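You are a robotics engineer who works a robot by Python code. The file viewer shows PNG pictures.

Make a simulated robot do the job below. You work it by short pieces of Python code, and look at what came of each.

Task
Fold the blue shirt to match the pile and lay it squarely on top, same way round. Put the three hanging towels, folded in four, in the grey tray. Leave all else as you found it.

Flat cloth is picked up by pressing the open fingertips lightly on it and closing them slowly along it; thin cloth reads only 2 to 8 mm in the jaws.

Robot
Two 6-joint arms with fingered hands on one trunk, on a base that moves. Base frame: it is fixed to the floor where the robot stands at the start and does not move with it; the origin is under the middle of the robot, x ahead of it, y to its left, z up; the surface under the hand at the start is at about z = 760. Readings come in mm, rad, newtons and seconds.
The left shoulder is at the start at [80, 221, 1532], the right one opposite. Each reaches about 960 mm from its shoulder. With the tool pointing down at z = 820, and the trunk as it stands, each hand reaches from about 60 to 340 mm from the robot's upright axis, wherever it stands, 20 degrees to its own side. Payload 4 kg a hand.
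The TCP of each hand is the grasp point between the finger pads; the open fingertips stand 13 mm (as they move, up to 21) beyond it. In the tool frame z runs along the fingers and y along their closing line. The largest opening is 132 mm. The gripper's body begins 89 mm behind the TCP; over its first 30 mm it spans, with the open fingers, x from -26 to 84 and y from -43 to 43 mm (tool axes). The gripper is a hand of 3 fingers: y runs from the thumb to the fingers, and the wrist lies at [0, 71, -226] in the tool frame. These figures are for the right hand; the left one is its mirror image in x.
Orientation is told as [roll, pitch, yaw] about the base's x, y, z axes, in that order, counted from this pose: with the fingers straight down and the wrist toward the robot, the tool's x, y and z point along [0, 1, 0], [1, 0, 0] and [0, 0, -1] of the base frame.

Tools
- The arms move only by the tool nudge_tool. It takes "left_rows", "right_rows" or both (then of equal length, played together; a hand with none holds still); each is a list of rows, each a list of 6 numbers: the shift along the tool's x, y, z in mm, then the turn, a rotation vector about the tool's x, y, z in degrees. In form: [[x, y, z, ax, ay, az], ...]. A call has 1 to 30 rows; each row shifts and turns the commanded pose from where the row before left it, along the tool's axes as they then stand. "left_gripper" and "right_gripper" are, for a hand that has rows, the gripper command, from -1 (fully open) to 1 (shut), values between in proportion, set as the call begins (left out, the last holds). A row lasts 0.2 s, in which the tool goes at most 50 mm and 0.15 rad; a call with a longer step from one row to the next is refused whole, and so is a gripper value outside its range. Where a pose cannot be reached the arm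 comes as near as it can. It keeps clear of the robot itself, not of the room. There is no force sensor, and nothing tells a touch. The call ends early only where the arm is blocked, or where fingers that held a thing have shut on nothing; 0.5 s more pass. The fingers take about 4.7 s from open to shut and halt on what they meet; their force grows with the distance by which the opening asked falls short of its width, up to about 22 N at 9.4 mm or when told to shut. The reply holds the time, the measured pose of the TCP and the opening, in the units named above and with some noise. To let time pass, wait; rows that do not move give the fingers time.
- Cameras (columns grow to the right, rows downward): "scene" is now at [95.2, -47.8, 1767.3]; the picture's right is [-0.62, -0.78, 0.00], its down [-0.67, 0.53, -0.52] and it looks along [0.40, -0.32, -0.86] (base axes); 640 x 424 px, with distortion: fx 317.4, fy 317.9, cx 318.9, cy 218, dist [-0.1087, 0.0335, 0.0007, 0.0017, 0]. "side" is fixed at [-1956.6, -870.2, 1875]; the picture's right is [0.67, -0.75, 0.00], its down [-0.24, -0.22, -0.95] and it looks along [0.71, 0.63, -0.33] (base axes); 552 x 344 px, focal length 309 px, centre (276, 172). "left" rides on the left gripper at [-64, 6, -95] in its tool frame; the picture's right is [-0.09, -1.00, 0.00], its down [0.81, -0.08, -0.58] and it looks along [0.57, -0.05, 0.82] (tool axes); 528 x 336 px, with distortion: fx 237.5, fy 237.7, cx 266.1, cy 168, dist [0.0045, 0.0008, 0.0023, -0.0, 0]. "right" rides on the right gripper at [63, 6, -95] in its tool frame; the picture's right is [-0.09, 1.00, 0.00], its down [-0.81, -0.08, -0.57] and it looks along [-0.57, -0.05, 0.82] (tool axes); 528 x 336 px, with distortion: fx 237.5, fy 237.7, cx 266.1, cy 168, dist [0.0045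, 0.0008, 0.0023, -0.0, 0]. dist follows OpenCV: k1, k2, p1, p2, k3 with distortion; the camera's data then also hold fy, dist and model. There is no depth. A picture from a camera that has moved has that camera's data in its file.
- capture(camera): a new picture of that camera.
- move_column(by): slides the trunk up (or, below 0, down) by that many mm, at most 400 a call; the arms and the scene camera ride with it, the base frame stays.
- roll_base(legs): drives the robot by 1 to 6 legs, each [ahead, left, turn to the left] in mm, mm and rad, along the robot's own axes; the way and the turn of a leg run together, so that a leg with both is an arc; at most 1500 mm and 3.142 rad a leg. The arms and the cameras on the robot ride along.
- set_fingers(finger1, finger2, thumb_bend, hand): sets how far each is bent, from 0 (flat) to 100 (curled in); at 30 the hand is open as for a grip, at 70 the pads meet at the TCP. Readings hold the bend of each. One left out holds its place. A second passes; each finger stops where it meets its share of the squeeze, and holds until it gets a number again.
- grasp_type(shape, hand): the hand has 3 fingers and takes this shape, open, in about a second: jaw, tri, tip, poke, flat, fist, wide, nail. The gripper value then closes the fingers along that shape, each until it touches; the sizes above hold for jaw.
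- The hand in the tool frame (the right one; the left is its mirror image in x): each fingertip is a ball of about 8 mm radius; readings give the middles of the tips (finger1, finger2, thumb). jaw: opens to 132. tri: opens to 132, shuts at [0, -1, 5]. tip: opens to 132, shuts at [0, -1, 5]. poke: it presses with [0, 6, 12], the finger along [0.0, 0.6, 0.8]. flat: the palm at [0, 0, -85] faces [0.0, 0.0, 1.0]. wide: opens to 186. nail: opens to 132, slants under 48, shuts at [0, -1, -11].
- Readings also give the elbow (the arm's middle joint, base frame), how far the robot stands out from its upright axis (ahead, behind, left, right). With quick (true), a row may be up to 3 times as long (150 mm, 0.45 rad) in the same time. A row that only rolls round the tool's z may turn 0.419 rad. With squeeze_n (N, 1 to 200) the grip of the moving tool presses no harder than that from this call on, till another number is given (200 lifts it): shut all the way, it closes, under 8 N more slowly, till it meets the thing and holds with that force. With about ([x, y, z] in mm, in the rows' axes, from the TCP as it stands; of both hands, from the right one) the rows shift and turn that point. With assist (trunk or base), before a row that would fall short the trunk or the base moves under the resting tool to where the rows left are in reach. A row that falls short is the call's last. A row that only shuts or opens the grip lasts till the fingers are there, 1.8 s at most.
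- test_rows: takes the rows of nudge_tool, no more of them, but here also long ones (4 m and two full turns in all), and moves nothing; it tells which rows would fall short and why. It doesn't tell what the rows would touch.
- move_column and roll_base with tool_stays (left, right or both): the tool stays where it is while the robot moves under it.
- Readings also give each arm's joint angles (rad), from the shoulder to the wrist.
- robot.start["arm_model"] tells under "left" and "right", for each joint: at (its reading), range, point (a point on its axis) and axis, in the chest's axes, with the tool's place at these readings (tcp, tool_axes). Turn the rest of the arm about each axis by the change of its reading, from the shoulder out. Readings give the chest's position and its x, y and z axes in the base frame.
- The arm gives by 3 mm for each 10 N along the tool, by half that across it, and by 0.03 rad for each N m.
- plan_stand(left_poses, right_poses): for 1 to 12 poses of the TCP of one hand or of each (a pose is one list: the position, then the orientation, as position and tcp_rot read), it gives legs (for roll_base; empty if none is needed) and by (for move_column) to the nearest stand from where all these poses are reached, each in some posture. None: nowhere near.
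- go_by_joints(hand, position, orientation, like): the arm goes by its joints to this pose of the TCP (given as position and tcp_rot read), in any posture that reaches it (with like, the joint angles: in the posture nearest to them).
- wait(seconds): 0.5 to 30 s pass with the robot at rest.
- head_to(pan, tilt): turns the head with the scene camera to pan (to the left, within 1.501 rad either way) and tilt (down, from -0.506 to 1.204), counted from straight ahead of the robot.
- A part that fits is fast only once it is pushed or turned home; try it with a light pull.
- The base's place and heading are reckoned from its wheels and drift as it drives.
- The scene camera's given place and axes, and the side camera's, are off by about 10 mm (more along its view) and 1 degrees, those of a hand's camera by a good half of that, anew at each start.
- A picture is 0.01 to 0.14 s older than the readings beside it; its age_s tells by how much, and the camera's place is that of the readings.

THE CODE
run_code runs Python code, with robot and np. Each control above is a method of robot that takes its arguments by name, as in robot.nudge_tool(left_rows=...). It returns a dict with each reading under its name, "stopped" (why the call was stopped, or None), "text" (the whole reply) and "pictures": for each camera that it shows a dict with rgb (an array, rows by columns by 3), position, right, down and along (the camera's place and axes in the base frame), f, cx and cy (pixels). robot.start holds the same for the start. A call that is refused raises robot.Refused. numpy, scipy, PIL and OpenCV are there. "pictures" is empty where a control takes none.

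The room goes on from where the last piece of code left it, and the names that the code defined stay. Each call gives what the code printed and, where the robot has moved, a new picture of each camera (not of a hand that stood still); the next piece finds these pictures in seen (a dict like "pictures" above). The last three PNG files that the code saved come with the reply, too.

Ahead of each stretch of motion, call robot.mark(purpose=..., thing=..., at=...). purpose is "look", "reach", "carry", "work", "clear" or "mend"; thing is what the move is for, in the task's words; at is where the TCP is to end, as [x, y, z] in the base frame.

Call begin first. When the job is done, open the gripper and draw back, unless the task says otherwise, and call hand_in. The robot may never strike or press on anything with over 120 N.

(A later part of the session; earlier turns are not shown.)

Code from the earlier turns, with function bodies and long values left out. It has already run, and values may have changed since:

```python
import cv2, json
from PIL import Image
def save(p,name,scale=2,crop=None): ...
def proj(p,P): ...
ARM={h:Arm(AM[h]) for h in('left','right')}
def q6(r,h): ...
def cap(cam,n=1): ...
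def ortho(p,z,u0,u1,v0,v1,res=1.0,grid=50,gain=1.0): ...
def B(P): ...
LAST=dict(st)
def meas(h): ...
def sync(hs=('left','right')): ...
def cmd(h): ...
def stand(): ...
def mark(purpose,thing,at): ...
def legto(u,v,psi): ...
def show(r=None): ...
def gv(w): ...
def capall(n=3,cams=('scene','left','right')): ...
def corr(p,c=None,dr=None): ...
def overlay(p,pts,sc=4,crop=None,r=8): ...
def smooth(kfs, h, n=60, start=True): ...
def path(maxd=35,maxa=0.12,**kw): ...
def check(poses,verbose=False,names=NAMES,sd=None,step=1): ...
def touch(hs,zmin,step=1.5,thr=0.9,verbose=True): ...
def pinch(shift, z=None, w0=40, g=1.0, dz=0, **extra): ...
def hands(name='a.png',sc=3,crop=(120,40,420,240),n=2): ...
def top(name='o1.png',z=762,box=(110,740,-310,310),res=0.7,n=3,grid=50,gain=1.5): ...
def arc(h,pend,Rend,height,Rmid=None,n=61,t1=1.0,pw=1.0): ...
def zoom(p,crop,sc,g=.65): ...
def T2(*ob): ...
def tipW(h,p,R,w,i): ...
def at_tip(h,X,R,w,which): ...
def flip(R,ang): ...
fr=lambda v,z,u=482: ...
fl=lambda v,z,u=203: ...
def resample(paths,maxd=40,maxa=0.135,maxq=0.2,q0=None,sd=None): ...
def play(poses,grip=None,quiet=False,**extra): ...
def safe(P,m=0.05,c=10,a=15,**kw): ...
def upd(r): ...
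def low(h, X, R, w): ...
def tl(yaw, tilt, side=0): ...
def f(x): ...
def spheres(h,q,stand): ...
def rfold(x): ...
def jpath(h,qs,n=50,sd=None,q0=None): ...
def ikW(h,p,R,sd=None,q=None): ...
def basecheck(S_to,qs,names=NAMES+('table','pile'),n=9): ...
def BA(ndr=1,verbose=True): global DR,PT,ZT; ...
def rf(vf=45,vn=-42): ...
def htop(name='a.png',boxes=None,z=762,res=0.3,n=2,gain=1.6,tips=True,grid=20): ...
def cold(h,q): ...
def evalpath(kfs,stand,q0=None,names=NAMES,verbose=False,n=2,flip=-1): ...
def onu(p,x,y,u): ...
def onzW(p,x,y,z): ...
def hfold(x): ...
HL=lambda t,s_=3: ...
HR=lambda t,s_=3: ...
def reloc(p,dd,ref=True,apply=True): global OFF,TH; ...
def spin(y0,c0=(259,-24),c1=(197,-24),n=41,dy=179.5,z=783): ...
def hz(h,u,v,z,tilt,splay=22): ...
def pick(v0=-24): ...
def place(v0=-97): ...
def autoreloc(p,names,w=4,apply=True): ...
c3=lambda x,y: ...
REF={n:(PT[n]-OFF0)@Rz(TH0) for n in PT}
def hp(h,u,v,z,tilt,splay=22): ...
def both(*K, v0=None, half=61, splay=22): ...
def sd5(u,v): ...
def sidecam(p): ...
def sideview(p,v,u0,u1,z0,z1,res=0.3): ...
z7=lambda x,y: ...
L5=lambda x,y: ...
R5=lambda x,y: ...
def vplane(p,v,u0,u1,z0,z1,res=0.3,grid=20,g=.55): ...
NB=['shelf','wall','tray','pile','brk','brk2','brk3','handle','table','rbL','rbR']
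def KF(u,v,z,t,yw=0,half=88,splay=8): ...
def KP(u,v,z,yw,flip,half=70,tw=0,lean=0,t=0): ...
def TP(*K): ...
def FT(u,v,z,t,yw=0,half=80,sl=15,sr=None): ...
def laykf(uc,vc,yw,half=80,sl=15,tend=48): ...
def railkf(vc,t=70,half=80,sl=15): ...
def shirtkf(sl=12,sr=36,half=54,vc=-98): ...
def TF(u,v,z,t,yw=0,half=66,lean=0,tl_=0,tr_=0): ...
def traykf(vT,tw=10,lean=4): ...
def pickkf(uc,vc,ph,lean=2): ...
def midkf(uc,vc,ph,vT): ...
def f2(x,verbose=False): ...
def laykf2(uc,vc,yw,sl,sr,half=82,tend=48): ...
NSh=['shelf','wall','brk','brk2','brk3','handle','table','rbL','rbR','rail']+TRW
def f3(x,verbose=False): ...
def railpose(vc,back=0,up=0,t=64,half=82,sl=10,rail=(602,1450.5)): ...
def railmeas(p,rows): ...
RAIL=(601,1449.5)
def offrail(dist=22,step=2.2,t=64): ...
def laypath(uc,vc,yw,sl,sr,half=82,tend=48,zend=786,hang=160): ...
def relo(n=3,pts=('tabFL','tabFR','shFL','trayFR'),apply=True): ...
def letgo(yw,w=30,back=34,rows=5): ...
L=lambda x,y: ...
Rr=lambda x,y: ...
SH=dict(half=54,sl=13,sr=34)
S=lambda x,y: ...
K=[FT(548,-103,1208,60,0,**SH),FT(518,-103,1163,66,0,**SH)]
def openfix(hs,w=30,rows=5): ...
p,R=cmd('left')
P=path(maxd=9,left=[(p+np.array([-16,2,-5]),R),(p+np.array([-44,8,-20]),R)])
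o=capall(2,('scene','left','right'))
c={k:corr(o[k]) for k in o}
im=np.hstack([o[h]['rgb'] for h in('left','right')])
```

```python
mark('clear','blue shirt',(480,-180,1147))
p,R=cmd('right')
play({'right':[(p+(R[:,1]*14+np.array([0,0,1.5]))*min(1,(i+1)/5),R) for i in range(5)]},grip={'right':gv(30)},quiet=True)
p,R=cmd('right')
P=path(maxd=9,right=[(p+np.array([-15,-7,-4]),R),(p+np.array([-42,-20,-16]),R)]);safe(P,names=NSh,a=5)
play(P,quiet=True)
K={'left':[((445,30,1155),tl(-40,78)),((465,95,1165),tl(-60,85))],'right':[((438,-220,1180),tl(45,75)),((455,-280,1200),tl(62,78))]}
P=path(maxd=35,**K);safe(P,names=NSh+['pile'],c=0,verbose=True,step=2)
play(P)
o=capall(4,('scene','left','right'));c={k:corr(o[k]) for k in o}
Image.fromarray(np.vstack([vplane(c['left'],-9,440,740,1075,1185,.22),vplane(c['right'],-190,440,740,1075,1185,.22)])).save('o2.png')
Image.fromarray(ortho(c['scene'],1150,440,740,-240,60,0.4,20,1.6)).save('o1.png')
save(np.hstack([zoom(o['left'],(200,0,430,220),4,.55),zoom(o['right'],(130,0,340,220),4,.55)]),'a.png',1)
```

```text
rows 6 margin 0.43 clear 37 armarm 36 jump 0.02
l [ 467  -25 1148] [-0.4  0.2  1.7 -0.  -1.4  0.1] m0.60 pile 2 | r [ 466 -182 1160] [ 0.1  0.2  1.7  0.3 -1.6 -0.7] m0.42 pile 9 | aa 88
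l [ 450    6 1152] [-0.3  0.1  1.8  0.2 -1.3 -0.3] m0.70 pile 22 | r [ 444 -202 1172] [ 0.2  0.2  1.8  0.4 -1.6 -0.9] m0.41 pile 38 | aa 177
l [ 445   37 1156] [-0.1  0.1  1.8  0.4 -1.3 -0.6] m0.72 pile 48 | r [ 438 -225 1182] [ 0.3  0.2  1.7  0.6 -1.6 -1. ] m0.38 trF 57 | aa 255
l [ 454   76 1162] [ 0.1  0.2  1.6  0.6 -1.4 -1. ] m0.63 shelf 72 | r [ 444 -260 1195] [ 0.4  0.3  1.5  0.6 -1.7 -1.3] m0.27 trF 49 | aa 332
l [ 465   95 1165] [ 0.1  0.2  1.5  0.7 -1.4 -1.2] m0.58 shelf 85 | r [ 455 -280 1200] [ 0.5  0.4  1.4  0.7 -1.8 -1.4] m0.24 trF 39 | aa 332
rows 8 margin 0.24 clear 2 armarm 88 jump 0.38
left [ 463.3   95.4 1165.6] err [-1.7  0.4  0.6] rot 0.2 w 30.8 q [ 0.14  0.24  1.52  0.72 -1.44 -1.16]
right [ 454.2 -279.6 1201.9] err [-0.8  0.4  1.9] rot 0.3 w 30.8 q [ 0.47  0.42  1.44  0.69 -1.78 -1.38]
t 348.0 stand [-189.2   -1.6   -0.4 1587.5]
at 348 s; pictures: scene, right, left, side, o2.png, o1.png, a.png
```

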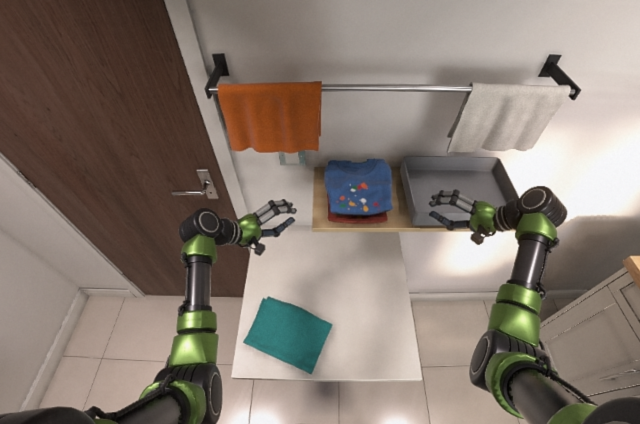

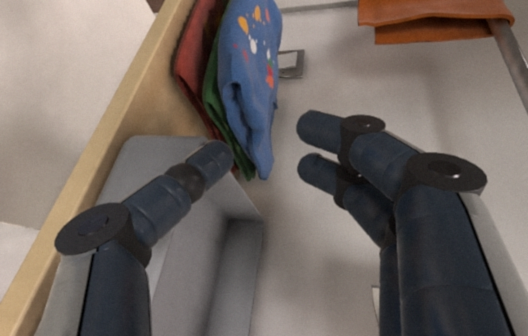

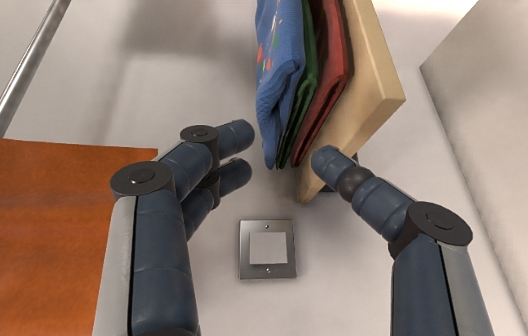

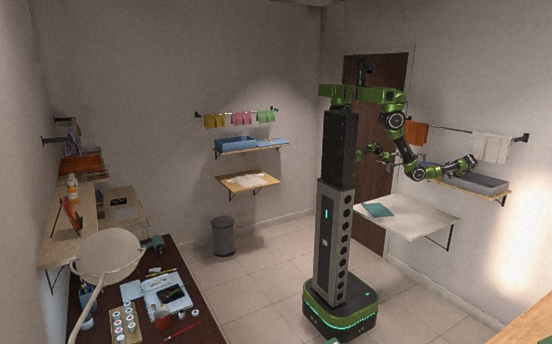

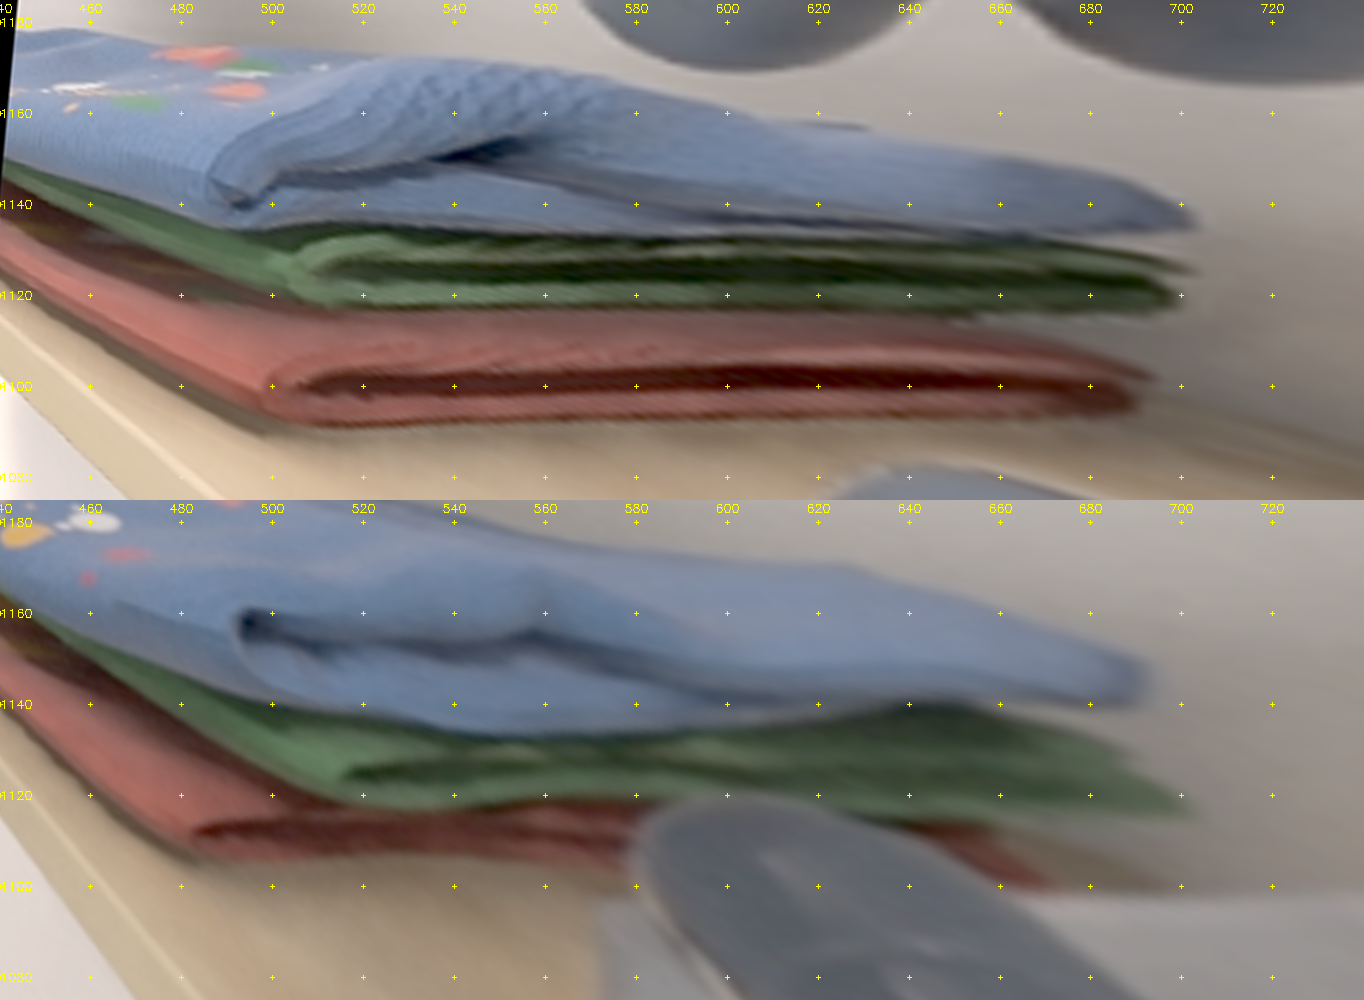

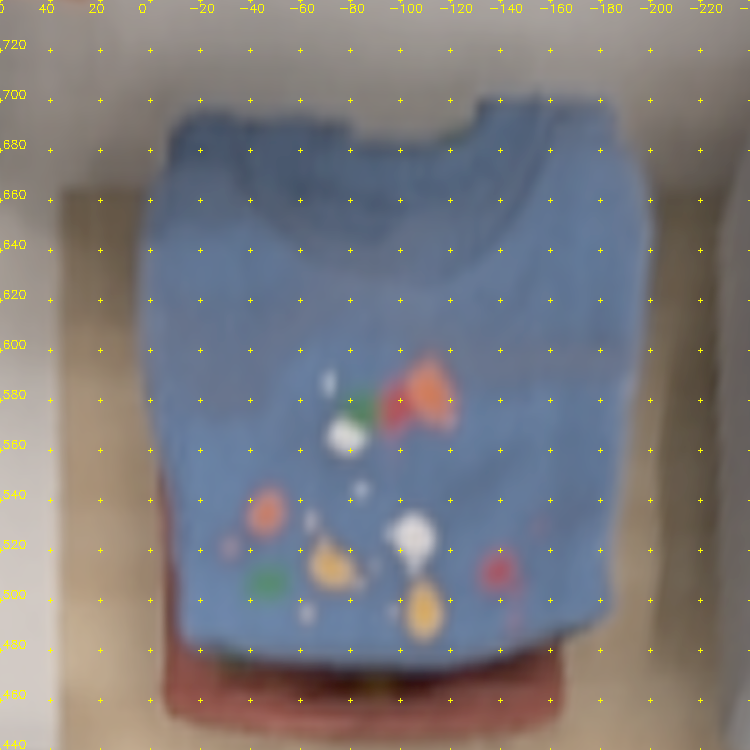

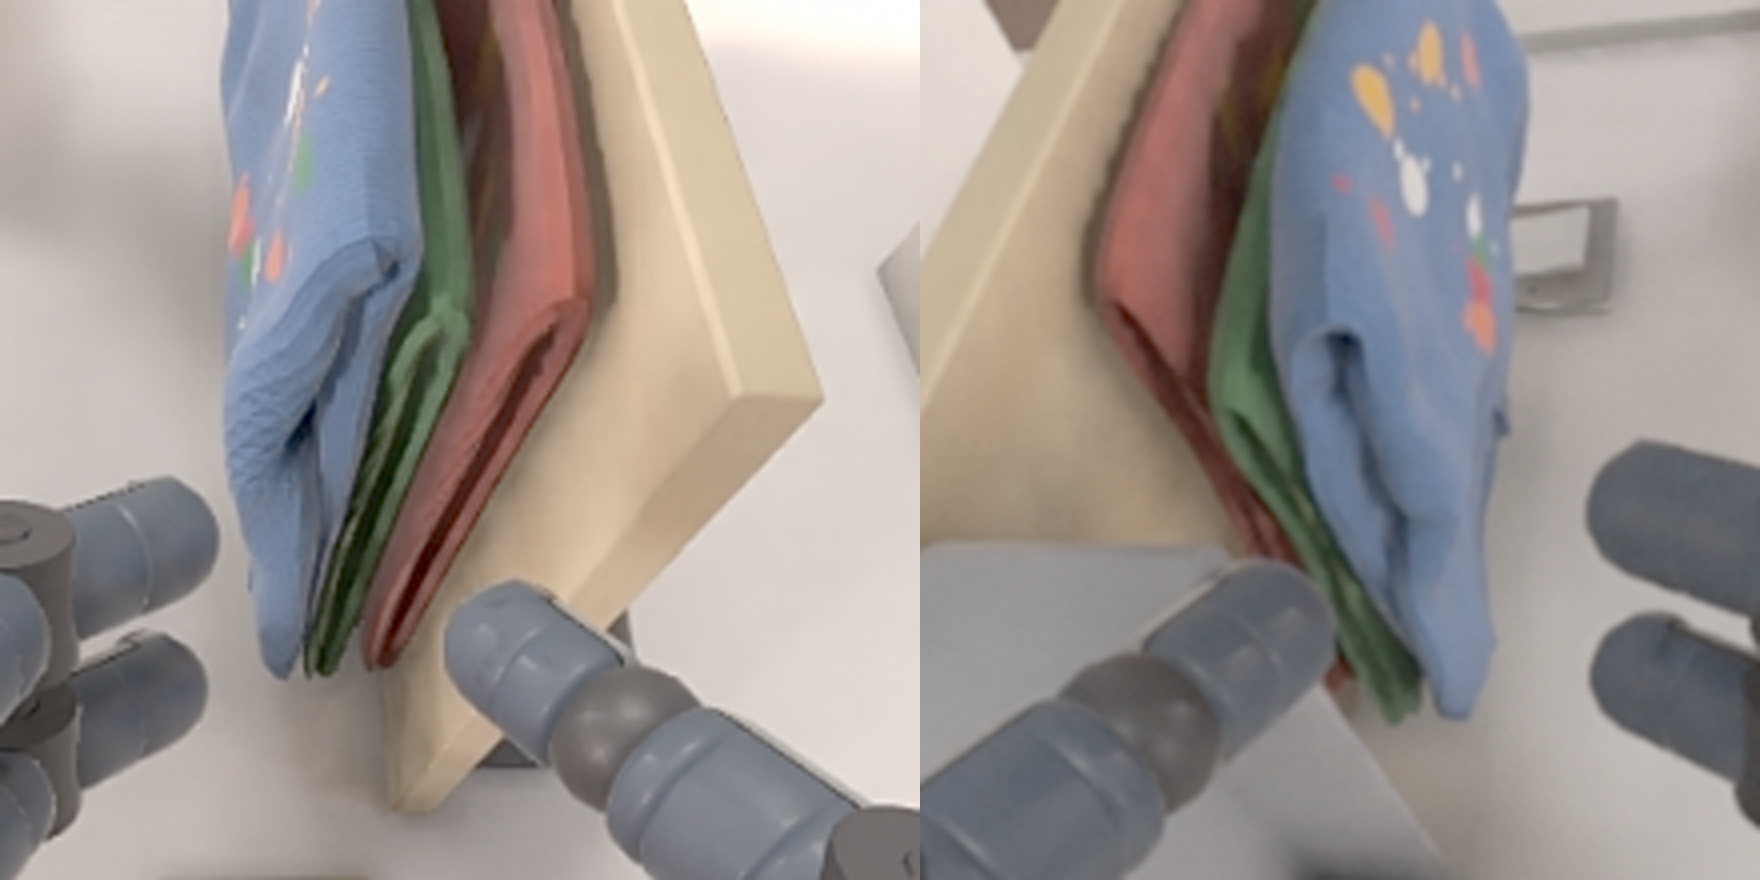

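```python
def SQ(vl,vr,u,z,t=50,s=6): return {'left':(np.array([u,vl,z],float),tl(-s,t)),'right':(np.array([u,vr,z],float),tl(s,t))}
K=[dict(left=((500,60,1205),tl(-30,66)),right=((505,-245,1225),tl(30,64))),SQ(30,-225,600,1195),SQ(28,-225,628,1160)]
P=path(maxd=30,**TP(*K));check(P,names=NSh+['tow_o','tow_w'],verbose=True,step=2)
evalpath([SQ(28,-225,628,1160),SQ(4,-202,628,1141)],stand(),names=NSh+['tow_o','tow_w'],verbose=True,n=1)
for h in ARM:
    p,R=SQ(4,-202,628,1141)[h];print(h,[tipW(h,p,R,0,i).round(0) for i in range(3)])
Image.fromarray(ortho(c['scene'],1150,440,740,-300,60,0.4,20,1.6)).save('o1.png')
```

```text
l [ 467   88 1177] [ 0.1  0.2  1.6  0.6 -1.4 -1. ] m0.56 shelf 87 | r [ 461 -272 1209] [ 0.4  0.4  1.5  0.6 -1.8 -1.2] m0.24 trF 44 | aa 332
l [ 480   74 1196] [-0.   0.2  1.7  0.4 -1.5 -0.6] m0.49 shelf 92 | r [ 480 -258 1221] [ 0.3  0.4  1.7  0.5 -1.8 -0.9] m0.25 trF 50 | aa 321
l [ 498   61 1205] [-0.1  0.3  1.8  0.2 -1.6 -0.3] m0.40 tow_o 85 | r [ 503 -246 1225] [ 0.2  0.4  1.7  0.3 -1.8 -0.7] m0.24 trF 51 | aa 249
l [ 543   44 1203] [-0.2  0.4  1.6  0.  -1.7 -0.1] m0.32 tow_o 42 | r [ 548 -233 1216] [ 0.1  0.5  1.6  0.2 -1.8 -0.4] m0.23 trL 45 | aa 172
l [ 595   31 1196] [-0.3  0.7  1.2 -0.  -1.7  0.1] m0.31 tow_o 4 | r [ 595 -225 1198] [ 0.   0.6  1.3  0.  -1.8 -0.2] m0.26 trL 34 | aa 108
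l [ 628   28 1160] [-0.3  0.8  0.9 -0.  -1.5  0.2] m0.48 tow_o 15 | r [ 628 -225 1160] [ 0.   0.7  1.1  0.  -1.6 -0.1] m0.41 trL 4 | aa 98
rows 11 margin 0.23 clear 4 armarm 98 jump 0.34
l [ 628   28 1160] [-0.3  0.8  0.9 -0.  -1.5  0.2] m0.48 tow_o 15 | r [ 628 -225 1160] [ 0.   0.7  1.1  0.  -1.6 -0.1] m0.41 trL 4 | aa 98
l [ 628    4 1141] [-0.3  0.8  0.8 -0.  -1.4  0.2] m0.45 tow_o 23 | r [ 628 -202 1141] [-0.   0.7  1.   0.  -1.5 -0.1] m0.47 trL 22 | aa 51
left [array([ 636.,   -9., 1144.]), array([ 638.,   15., 1144.]), array([ 627.,    4., 1132.])]
right [array([ 636., -189., 1144.]), array([ 638., -213., 1144.]), array([ 627., -202., 1132.])]
at 348 s; pictures: o1.png
```

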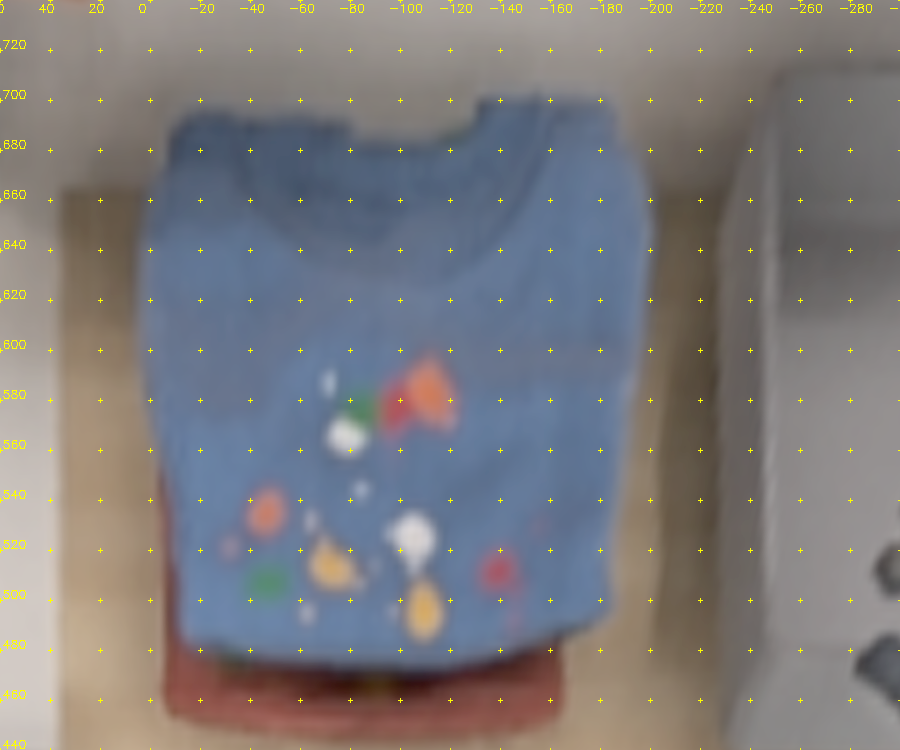

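```python
def SQ(vl,vr,du,z,t=53,s=6): return {'left':(np.array([618+du,vl,z],float),tl(-s,t)),'right':(np.array([636+du,vr,z],float),tl(s,t))}
K=[dict(left=((505,60,1180),tl(-30,68)),right=((510,-243,1215),tl(30,66))),dict(left=((580,34,1166),tl(-8,55)),right=((598,-224,1185),tl(8,55))),SQ(29,-223,0,1156)]
mark('work','blue shirt (pat its sides square)',(618,4,1141))
P=path(maxd=30,**TP(*K));safe(P,names=NSh+['tow_o','tow_w'],c=0)
play(P,grip={'left':1,'right':1},quiet=True)
P=path(maxd=6,**TP(SQ(17,-213,0,1145),SQ(4,-202,0,1141)));play(P)
o=capall(3,('scene','left','right'));c={k:corr(o[k]) for k in o}
Image.fromarray(ortho(c['scene'],1150,440,740,-260,60,0.4,20,1.6)).save('o1.png')
```

```text
rows 11 margin 0.26 clear 3 armarm 99 jump 0.18
left [ 617.7    5.4 1140.8] err [-0.3  1.4 -0.2] rot 0.2 w 0.0 q [-0.33  0.73  0.96 -0.05 -1.47  0.22]
right [ 635.5 -200.8 1142.8] err [-0.5  1.2  1.8] rot 0.1 w 0.0 q [-0.01  0.68  1.06  0.02 -1.51 -0.09]
t 352.5 stand [-188.1   -1.3   -0.4 1587.6]
at 353 s; pictures: scene, right, left, side, o1.png
```

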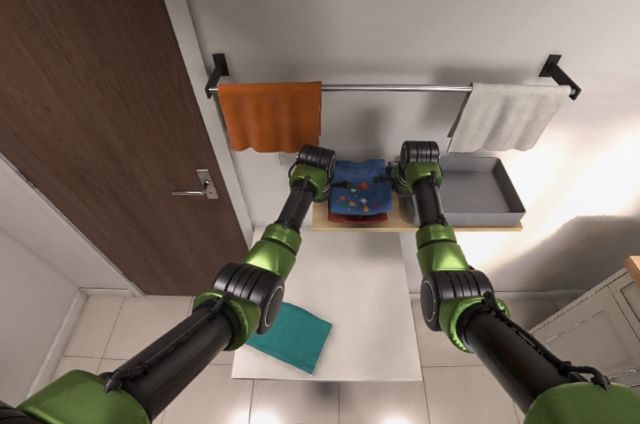

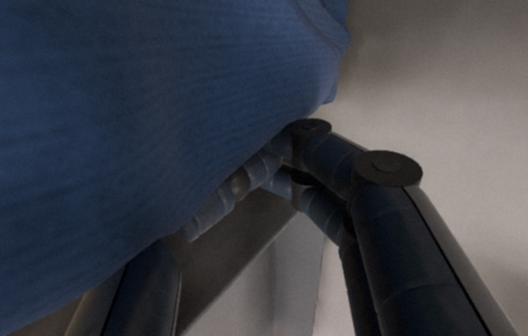

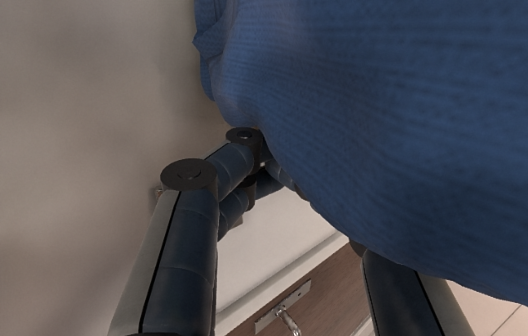

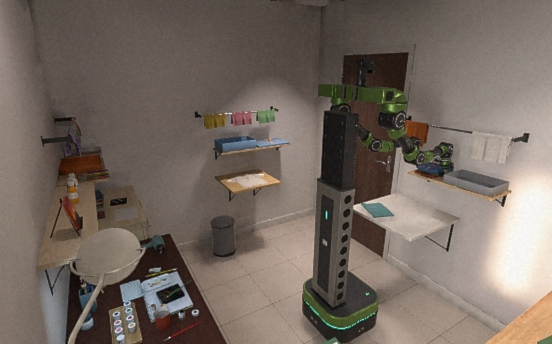

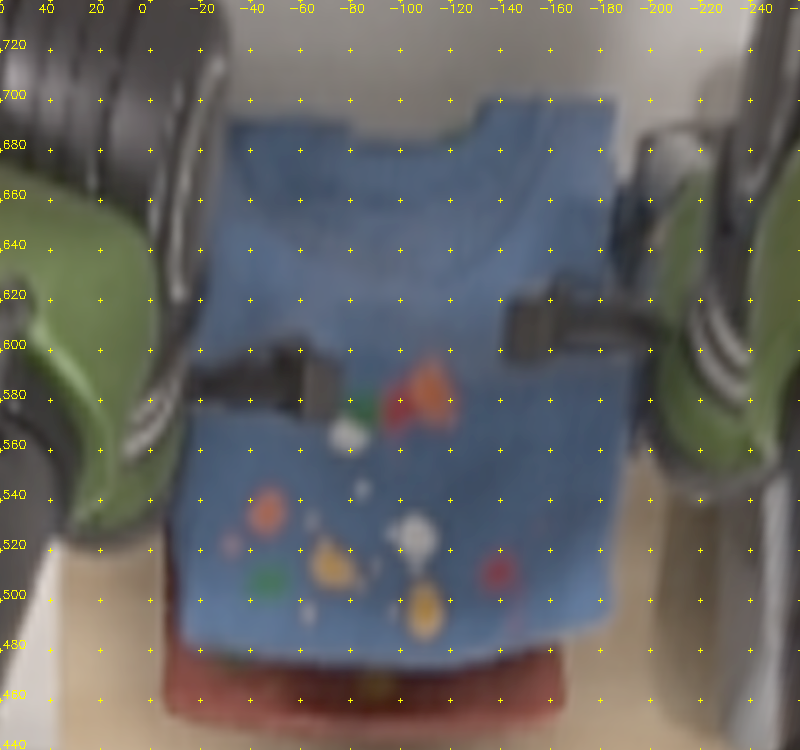

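```python
mark('clear','blue shirt',(430,40,1260))
P=path(maxd=8,**TP(SQ(17,-213,0,1144),SQ(29,-223,0,1156)));play(P,quiet=True)
K=[dict(left=((570,36,1172),tl(-8,57)),right=((595,-226,1192),tl(8,56))),dict(left=((490,40,1205),tl(-10,68)),right=((505,-240,1235),tl(10,68))),dict(left=((420,45,1290),tl(-10,78)),right=((420,-250,1290),tl(10,78)))]
P=path(maxd=35,**TP(*K));safe(P,names=NSh+['tow_o','tow_w'],c=0)
play(P,grip={'left':gv(44),'right':gv(44)})
o=capall(4,('scene','left','right'));c={k:corr(o[k]) for k in o}
Image.fromarray(ortho(c['scene'],1150,440,740,-260,60,0.4,20,1.6)).save('o1.png')
```

```text
rows 8 margin 0.33 clear 13 armarm 110 jump 0.19
left [ 419.3   45.8 1290.6] err [-0.7  0.8  0.6] rot 0.2 w 44.4 q [-0.4   0.08  2.19 -0.14 -1.62  0.17]
right [ 419.6 -250.1 1291.4] err [-0.4 -0.1  1.4] rot 0.1 w 43.3 q [ 0.19  0.03  2.25  0.22 -1.65 -0.28]
t 358.0 stand [-190.9   -1.5   -0.4 1587.6]
at 358 s; pictures: scene, right, left, side, o1.png
```

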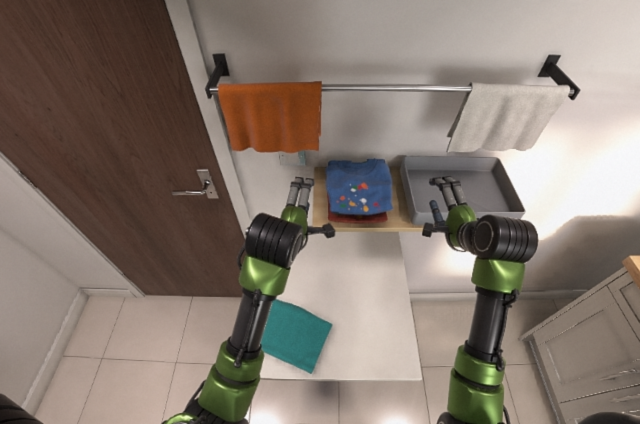

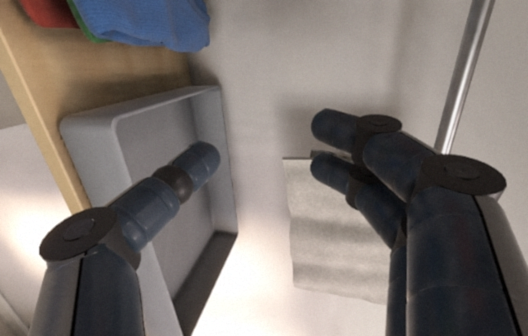

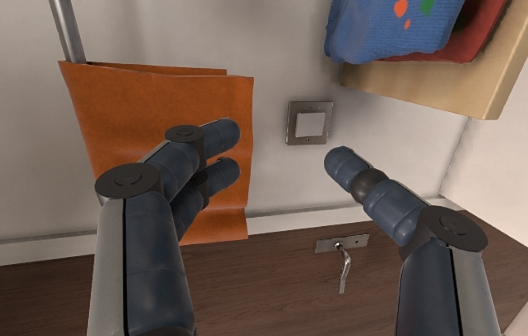

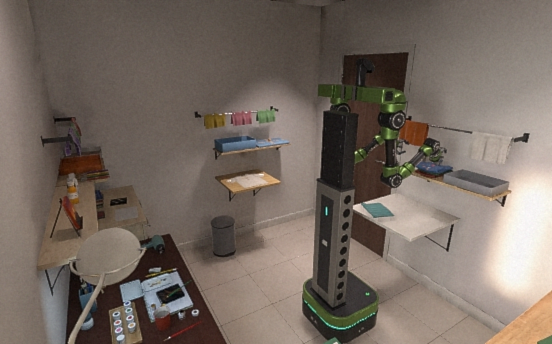

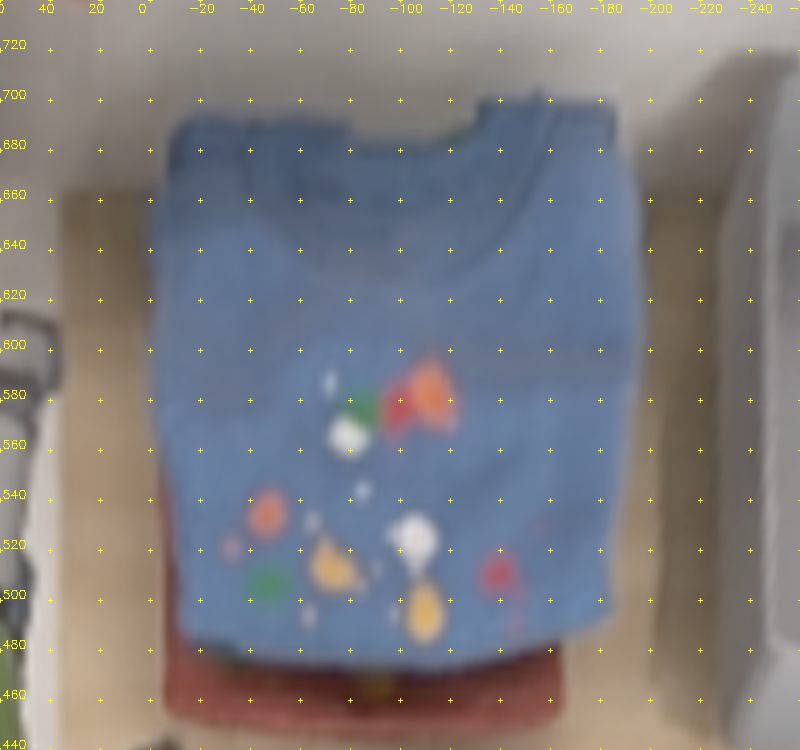

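```python
print('counter corner',[onzW(c['scene'],623,259,z).round(0) for z in(850,900)],'base',onzW(c['scene'],521,338,0).round(0),onzW(c['scene'],590,420,0).round(0))
Ss=lambda x,y:(c['scene'],x,y)
print('white top',onu(c['scene'],471.5,85,597).round(0),onu(c['scene'],567.5,88,597).round(0))
def railchain(vc,t=64): return [railpose(vc,back=42,t=t,rail=RAIL),railpose(vc,back=-2,up=6,t=t,rail=RAIL),FT(520,vc,1472,75,0,82,10),FT(400,vc,1450,86,0,82,10)]
for S_ in((-290,-330,0,1588),(-310,-330,0,1588),(-290,-280,-10,1588),(-290,-250,-15,1588),(-270,-220,-20,1588),(-310,-380,0,1588)):
    print(S_,'%.2f %.0f %.0f'%evalpath(railchain(-452),S_,names=NB,n=1)[:3])
```

```text
counter corner [array([  499., -1107.,   850.]), array([  470., -1050.,   900.])] base [  476. -1131.     0.] [   55. -1340.     0.]
white top [ 597. -331. 1462.] [ 597. -562. 1461.]
(-290, -330, 0, 1588) 0.06 31 26
(-310, -330, 0, 1588) 0.12 31 26
(-290, -280, -10, 1588) 0.12 31 26
(-290, -250, -15, 1588) 0.10 31 26
(-270, -220, -20, 1588) 0.03 31 26
(-310, -380, 0, 1588) 0.13 31 26
at 358 s; pictures: none, as the robot has not moved
```

```python
Sw=(-302,-290,-10,1588)
pre=railpose(-451,back=42,rail=RAIL)
mark('reach','white towel',pre['left'][0])
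basecheck(Sw,{h:q6(LAST,h) for h in ARM},names=NB+['tow_w','tow_o'])
upd(robot.roll_base(legs=[legto(*Sw[:3])]));sync();show()
def marks(n=2):
    p=cap('scene',n);p['cam']='scene';q=corr(p)
    im=(255*(p['rgb']/255.)**.7).astype(np.uint8);im=cv2.resize(im,None,fx=2,fy=2,interpolation=cv2.INTER_CUBIC)
    for k in('tabFL','tabFR','tabBL','tabBR','shFL','shBL','trayFR','trayBL','trayBR','orBL'):
        x,y=proj(q,B(REF[k]))[0];cv2.circle(im,(int(2*x+.5),int(2*y+.5)),5,(255,0,0),1)
    Image.fromarray(im).save('s.png');return p
p=marks()
```

```text
[([-191, -1, 0], 'pile', 130), ([-202, -38, -2], 'pile', 129), ([-214, -75, -3], 'pile', 137), ([-227, -111, -4], 'pile', 146), ([-240, -148, -5], 'pile', 156), ([-254, -183, -6], 'pile', 167), ([-269, -219, -8], 'pile', 185), ([-285, -254, -9], 'pile', 213), ([-301, -289, -10], 'tray', 232)]
left [ 310.9 -350.6 1290.9] err [0. 0. 0.] rot 0.0 w 44.4 q [-0.4   0.08  2.19 -0.14 -1.62  0.17]
right [ 263.2 -641.8 1291.5] err [0. 0. 0.] rot 0.0 w 43.3 q [ 0.19  0.03  2.25  0.22 -1.65 -0.28]
t 361.1 stand [-298.2 -297.3   -9.4 1587.5]
at 361 s; pictures: scene, right, left, side, s.png
```

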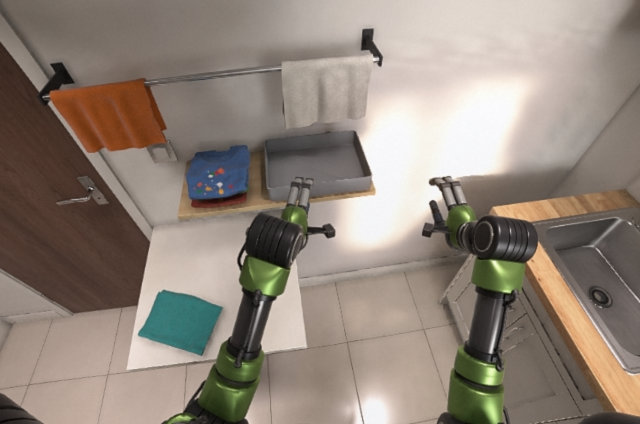

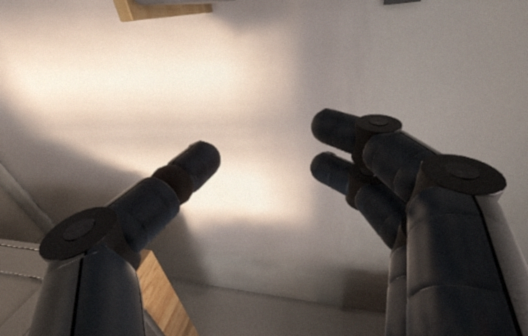

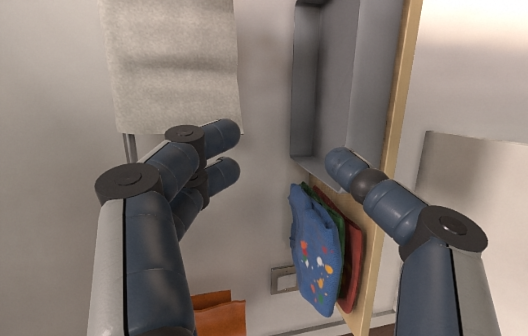

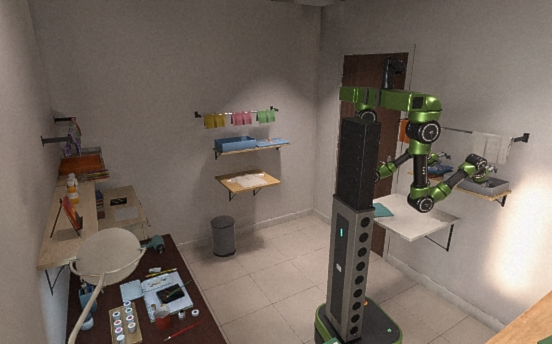

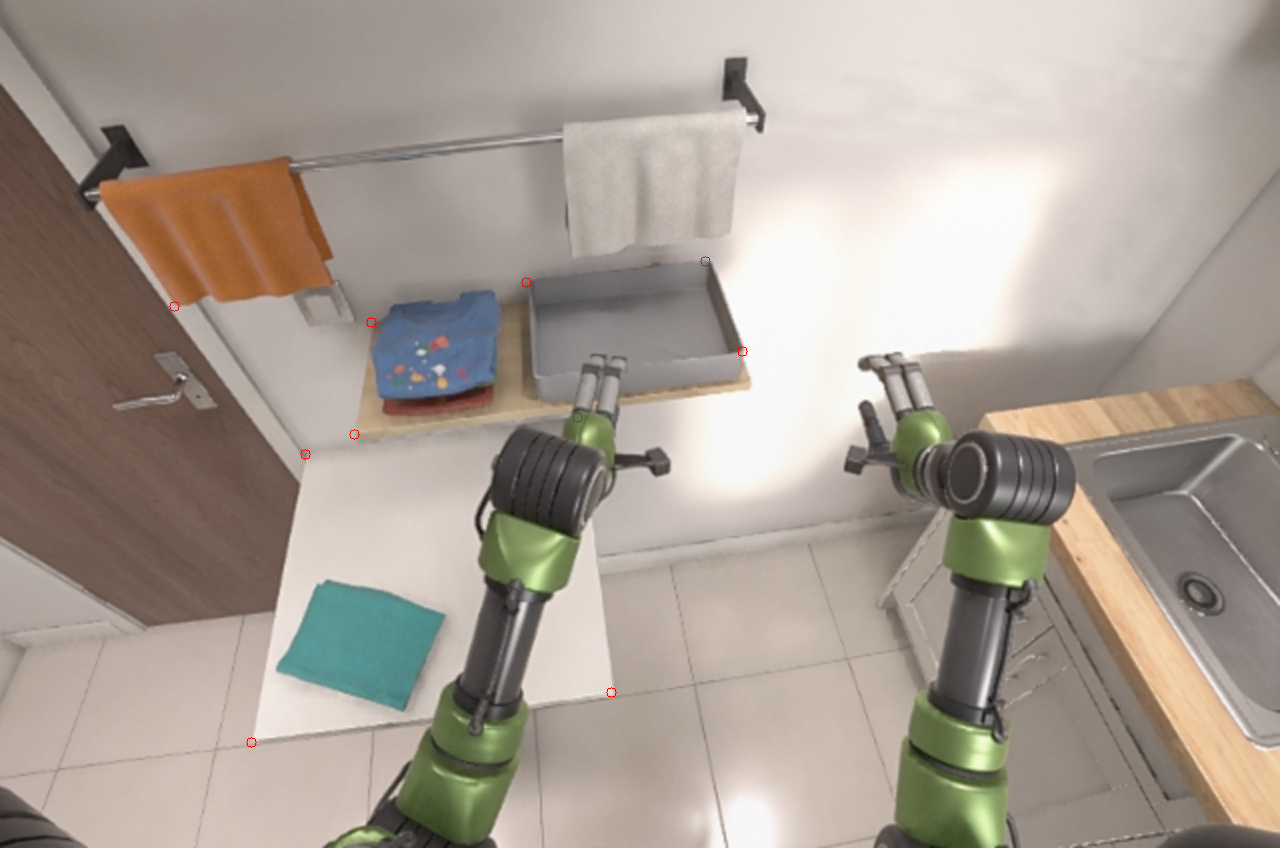

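```python
def resync():
    r=robot.capture(camera='side');upd(r);sync()
resync();show()
p=cap('scene',3);p['cam']='scene'
reloc(p,{'tabFL':(126,370.5),'tabFR':(305.5,345.8),'shFL':(177.5,217.7),'tabBL':(153,227.5)})
sync();show()
q=corr(p)
print('white top',onu(q,281.5,63.5,597).round(0),onu(q,373,57,597).round(0),'rail',onu(q,215,74.3,601).round(0))
```

```text
NOTE {'taken': ''}
left [ 310.9 -350.6 1290.9] err [0. 0. 0.] rot 0.0 w 44.4 q [-0.4   0.08  2.19 -0.14 -1.62  0.17]
right [ 263.2 -641.8 1291.5] err [0. 0. 0.] rot 0.0 w 43.3 q [ 0.19  0.03  2.25  0.22 -1.65 -0.28]
t 361.1 stand [-298.2 -297.3   -9.4 1587.5]
shift [-1.1 -2.5] turn 0.01 res [-2.1  1.9 -2.8 -1.7  1.7 -0.6  3.2  0.4]
left [ 312.  -348.1 1290.9] err [0. 0. 0.] rot 0.0 w 44.4 q [-0.4   0.08  2.19 -0.14 -1.62  0.17]
right [ 264.2 -639.3 1291.5] err [0. 0. 0.] rot 0.0 w 43.3 q [ 0.19  0.03  2.25  0.22 -1.65 -0.28]
t 361.1 stand [-297.1 -294.7   -9.4 1587.5]
white top [ 597. -333. 1464.] [ 597. -564. 1460.] rail [ 601. -166. 1453.]
at 361 s; pictures: none, as the robot has not moved
```

```python
pre=railpose(-450,back=42,rail=RAIL)
P=path(maxd=42,**TP(FT(450,-465,1410,78,-3,105,10),pre))
safe(P,names=NB+['rail','tow_o','tow_w'],m=0.03)
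play(P);sync()
o=capall(3,('left','right'));c={k:corr(o[k]) for k in o}
save(np.hstack([zoom(o['left'],(240,160,320,260),8,.7),zoom(o['right'],(220,160,300,260),8,.7)]),'a.png',1)
```

```text
rows 10 margin 0.13 clear 36 armarm 26 jump 0.18
left [ 558.2 -368.5 1470.5] err [-0.5 -0.5  0.4] rot 0.3 w 44.4 q [-0.25  1.04  1.28 -0.11 -1.91  0.18]
right [ 558.4 -532.6 1471. ] err [-0.4 -0.6  0.9] rot 0.1 w 43.3 q [-0.11  1.1   1.15  0.1  -1.84 -0.19]
t 363.8 stand [-294.  -295.9   -9.4 1587.5]
at 364 s; pictures: scene, right, left, side, a.png
```

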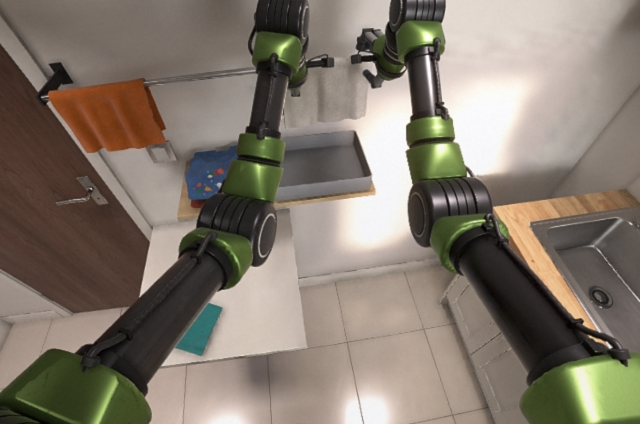

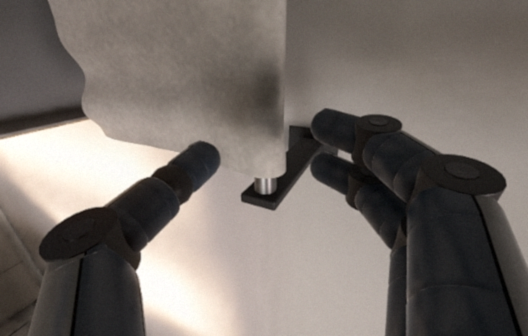

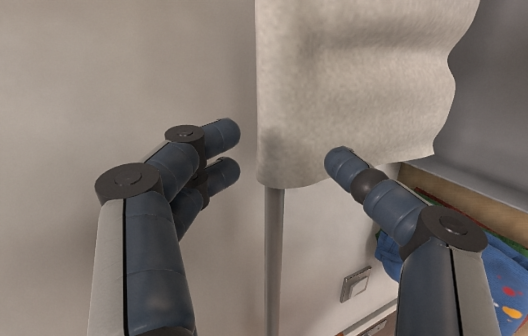

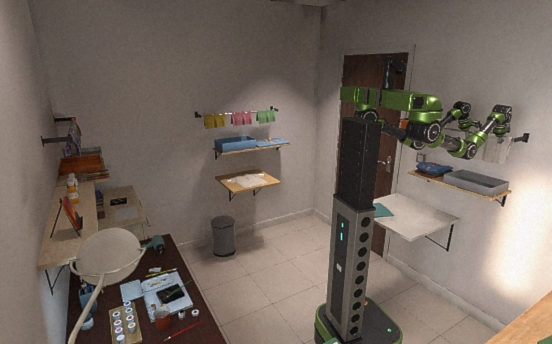

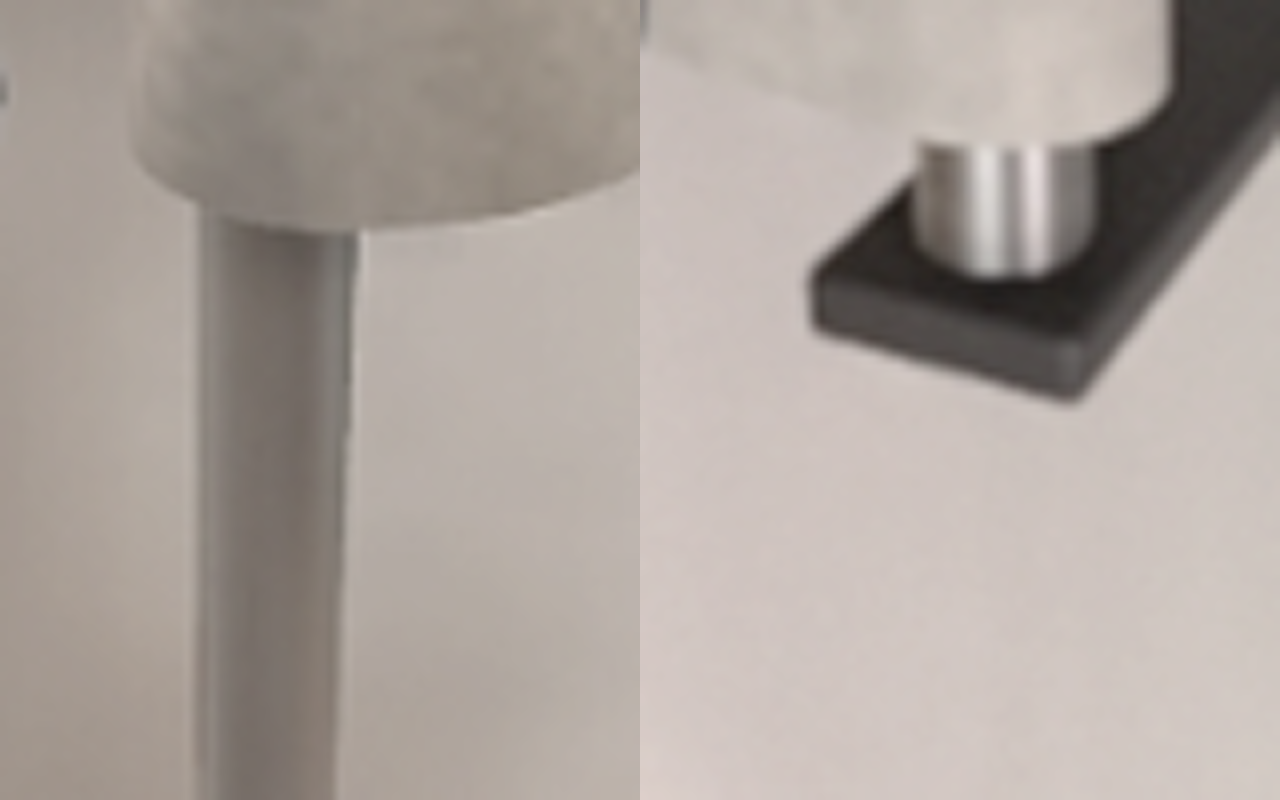

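```python
L=lambda x,y:(c['left'],240+(x+.5)/8-.5,160+(y+.5)/8-.5)
Rr=lambda x,y:(c['right'],220+(x-640+.5)/8-.5,160+(y+.5)/8-.5)
for nm,ob in dict(Lmid=L(277,300),Rmid=Rr(1005,200),Lfar=L(266,780)).items():
    print(nm,[onu(*ob,u).round(1) for u in(597,601,605)])
print('edges',onu(*L(330,230),590).round(0),onu(*Rr(1010,147),590).round(0))
print('front BL',[onu(c['left'],433,154,u).round(0) for u in(585,595)])
```

```text
Lmid [array([ 597. , -318.9, 1453.1]), array([ 601. , -315.9, 1451. ]), array([ 605. , -312.9, 1448.8])]
Rmid [array([ 597. , -572.6, 1451.9]), array([ 601. , -575.2, 1449.9]), array([ 605. , -577.8, 1447.9])]
Lfar [array([ 597. , -255.3, 1453.5]), array([ 601. , -250.5, 1451.4]), array([ 605. , -245.6, 1449.2])]
edges [ 590. -330. 1451.] [ 590. -563. 1456.]
front BL [array([ 585., -327., 1277.]), array([ 595., -320., 1257.])]
at 364 s; pictures: none, as the robot has not moved
```

```python
def takeoff(name,vc,rail,half=82):
    g=railpose(vc,back=-1,up=6,rail=rail,half=half)
    mark('reach',name,g['left'][0])
    P=path(maxd=14,**TP(railpose(vc,back=22,up=6,rail=rail,half=half),g));safe(P,names=NB,m=0.03)
    play(P,quiet=True)
    pinch({'left':-6,'right':-6},w0=22,squeeze_n=8)
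    if min(LAST['left_gripper_width'],LAST['right_gripper_width'])<9: raise RuntimeError('not on rail')
    mark('carry',name,(577,vc+half,1462))
    offrail()
    print(LAST['left_fingertips'],LAST['right_fingertips'])
    o=capall(2,('left','right'))
    im=np.hstack([o[h]['rgb'][40:300,130:400] for h in('left','right')]);save((255*(im/255.)**.8).astype(np.uint8),'a.png',3)
takeoff('white towel',-447,(601,1450.2),half=81)
```

```text
rows 4 margin 0.15 clear 37 armarm 24 jump 0.10
left [ 598.6 -365.8 1452. ] err [ 1.1 -0.3  0. ] rot 0.3 w 15.6 q [-0.21  1.11  1.07 -0.08 -1.76  0.18]
right [ 597.9 -528.9 1452.8] err [ 0.5 -0.4  0.8] rot 0.1 w 16.5 q [-0.12  1.2   0.87  0.09 -1.66 -0.2 ]
t 367.7 stand [-294.2 -295.6   -9.4 1587.6]
left [[-12.3, 19.6, 6.3], [12.3, 17.3, 6.0], [0.3, -16.8, 3.5]] [63.0, 64.0, 65.0]
right [[11.5, 17.1, 5.8], [-11.7, 15.6, 6.0], [0.5, -19.9, 4.6]] [64.0, 65.0, 64.0]
left [ 578.4 -365.4 1461.1] err [ 0.7  0.2 -0.5] rot 0.3 w 7.7 q [-0.23  1.07  1.19 -0.09 -1.84  0.18]
right [ 577.7 -529.2 1460.6] err [ 0.1 -0.7 -1. ] rot 0.2 w 7.7 q [-0.12  1.14  1.03  0.09 -1.75 -0.19]
t 370.4 stand [-293.5 -295.8   -9.4 1587.5]
[[-11.7, 10.1, 3.9], [11.8, 9.4, 3.7], [-0.1, -8.8, 2.5]] [[12.6, 7.9, 3.4], [-12.3, 8.6, 5.1], [0.2, -11.7, 2.0]]
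at 371 s; pictures: scene, right, left, side, a.png
```

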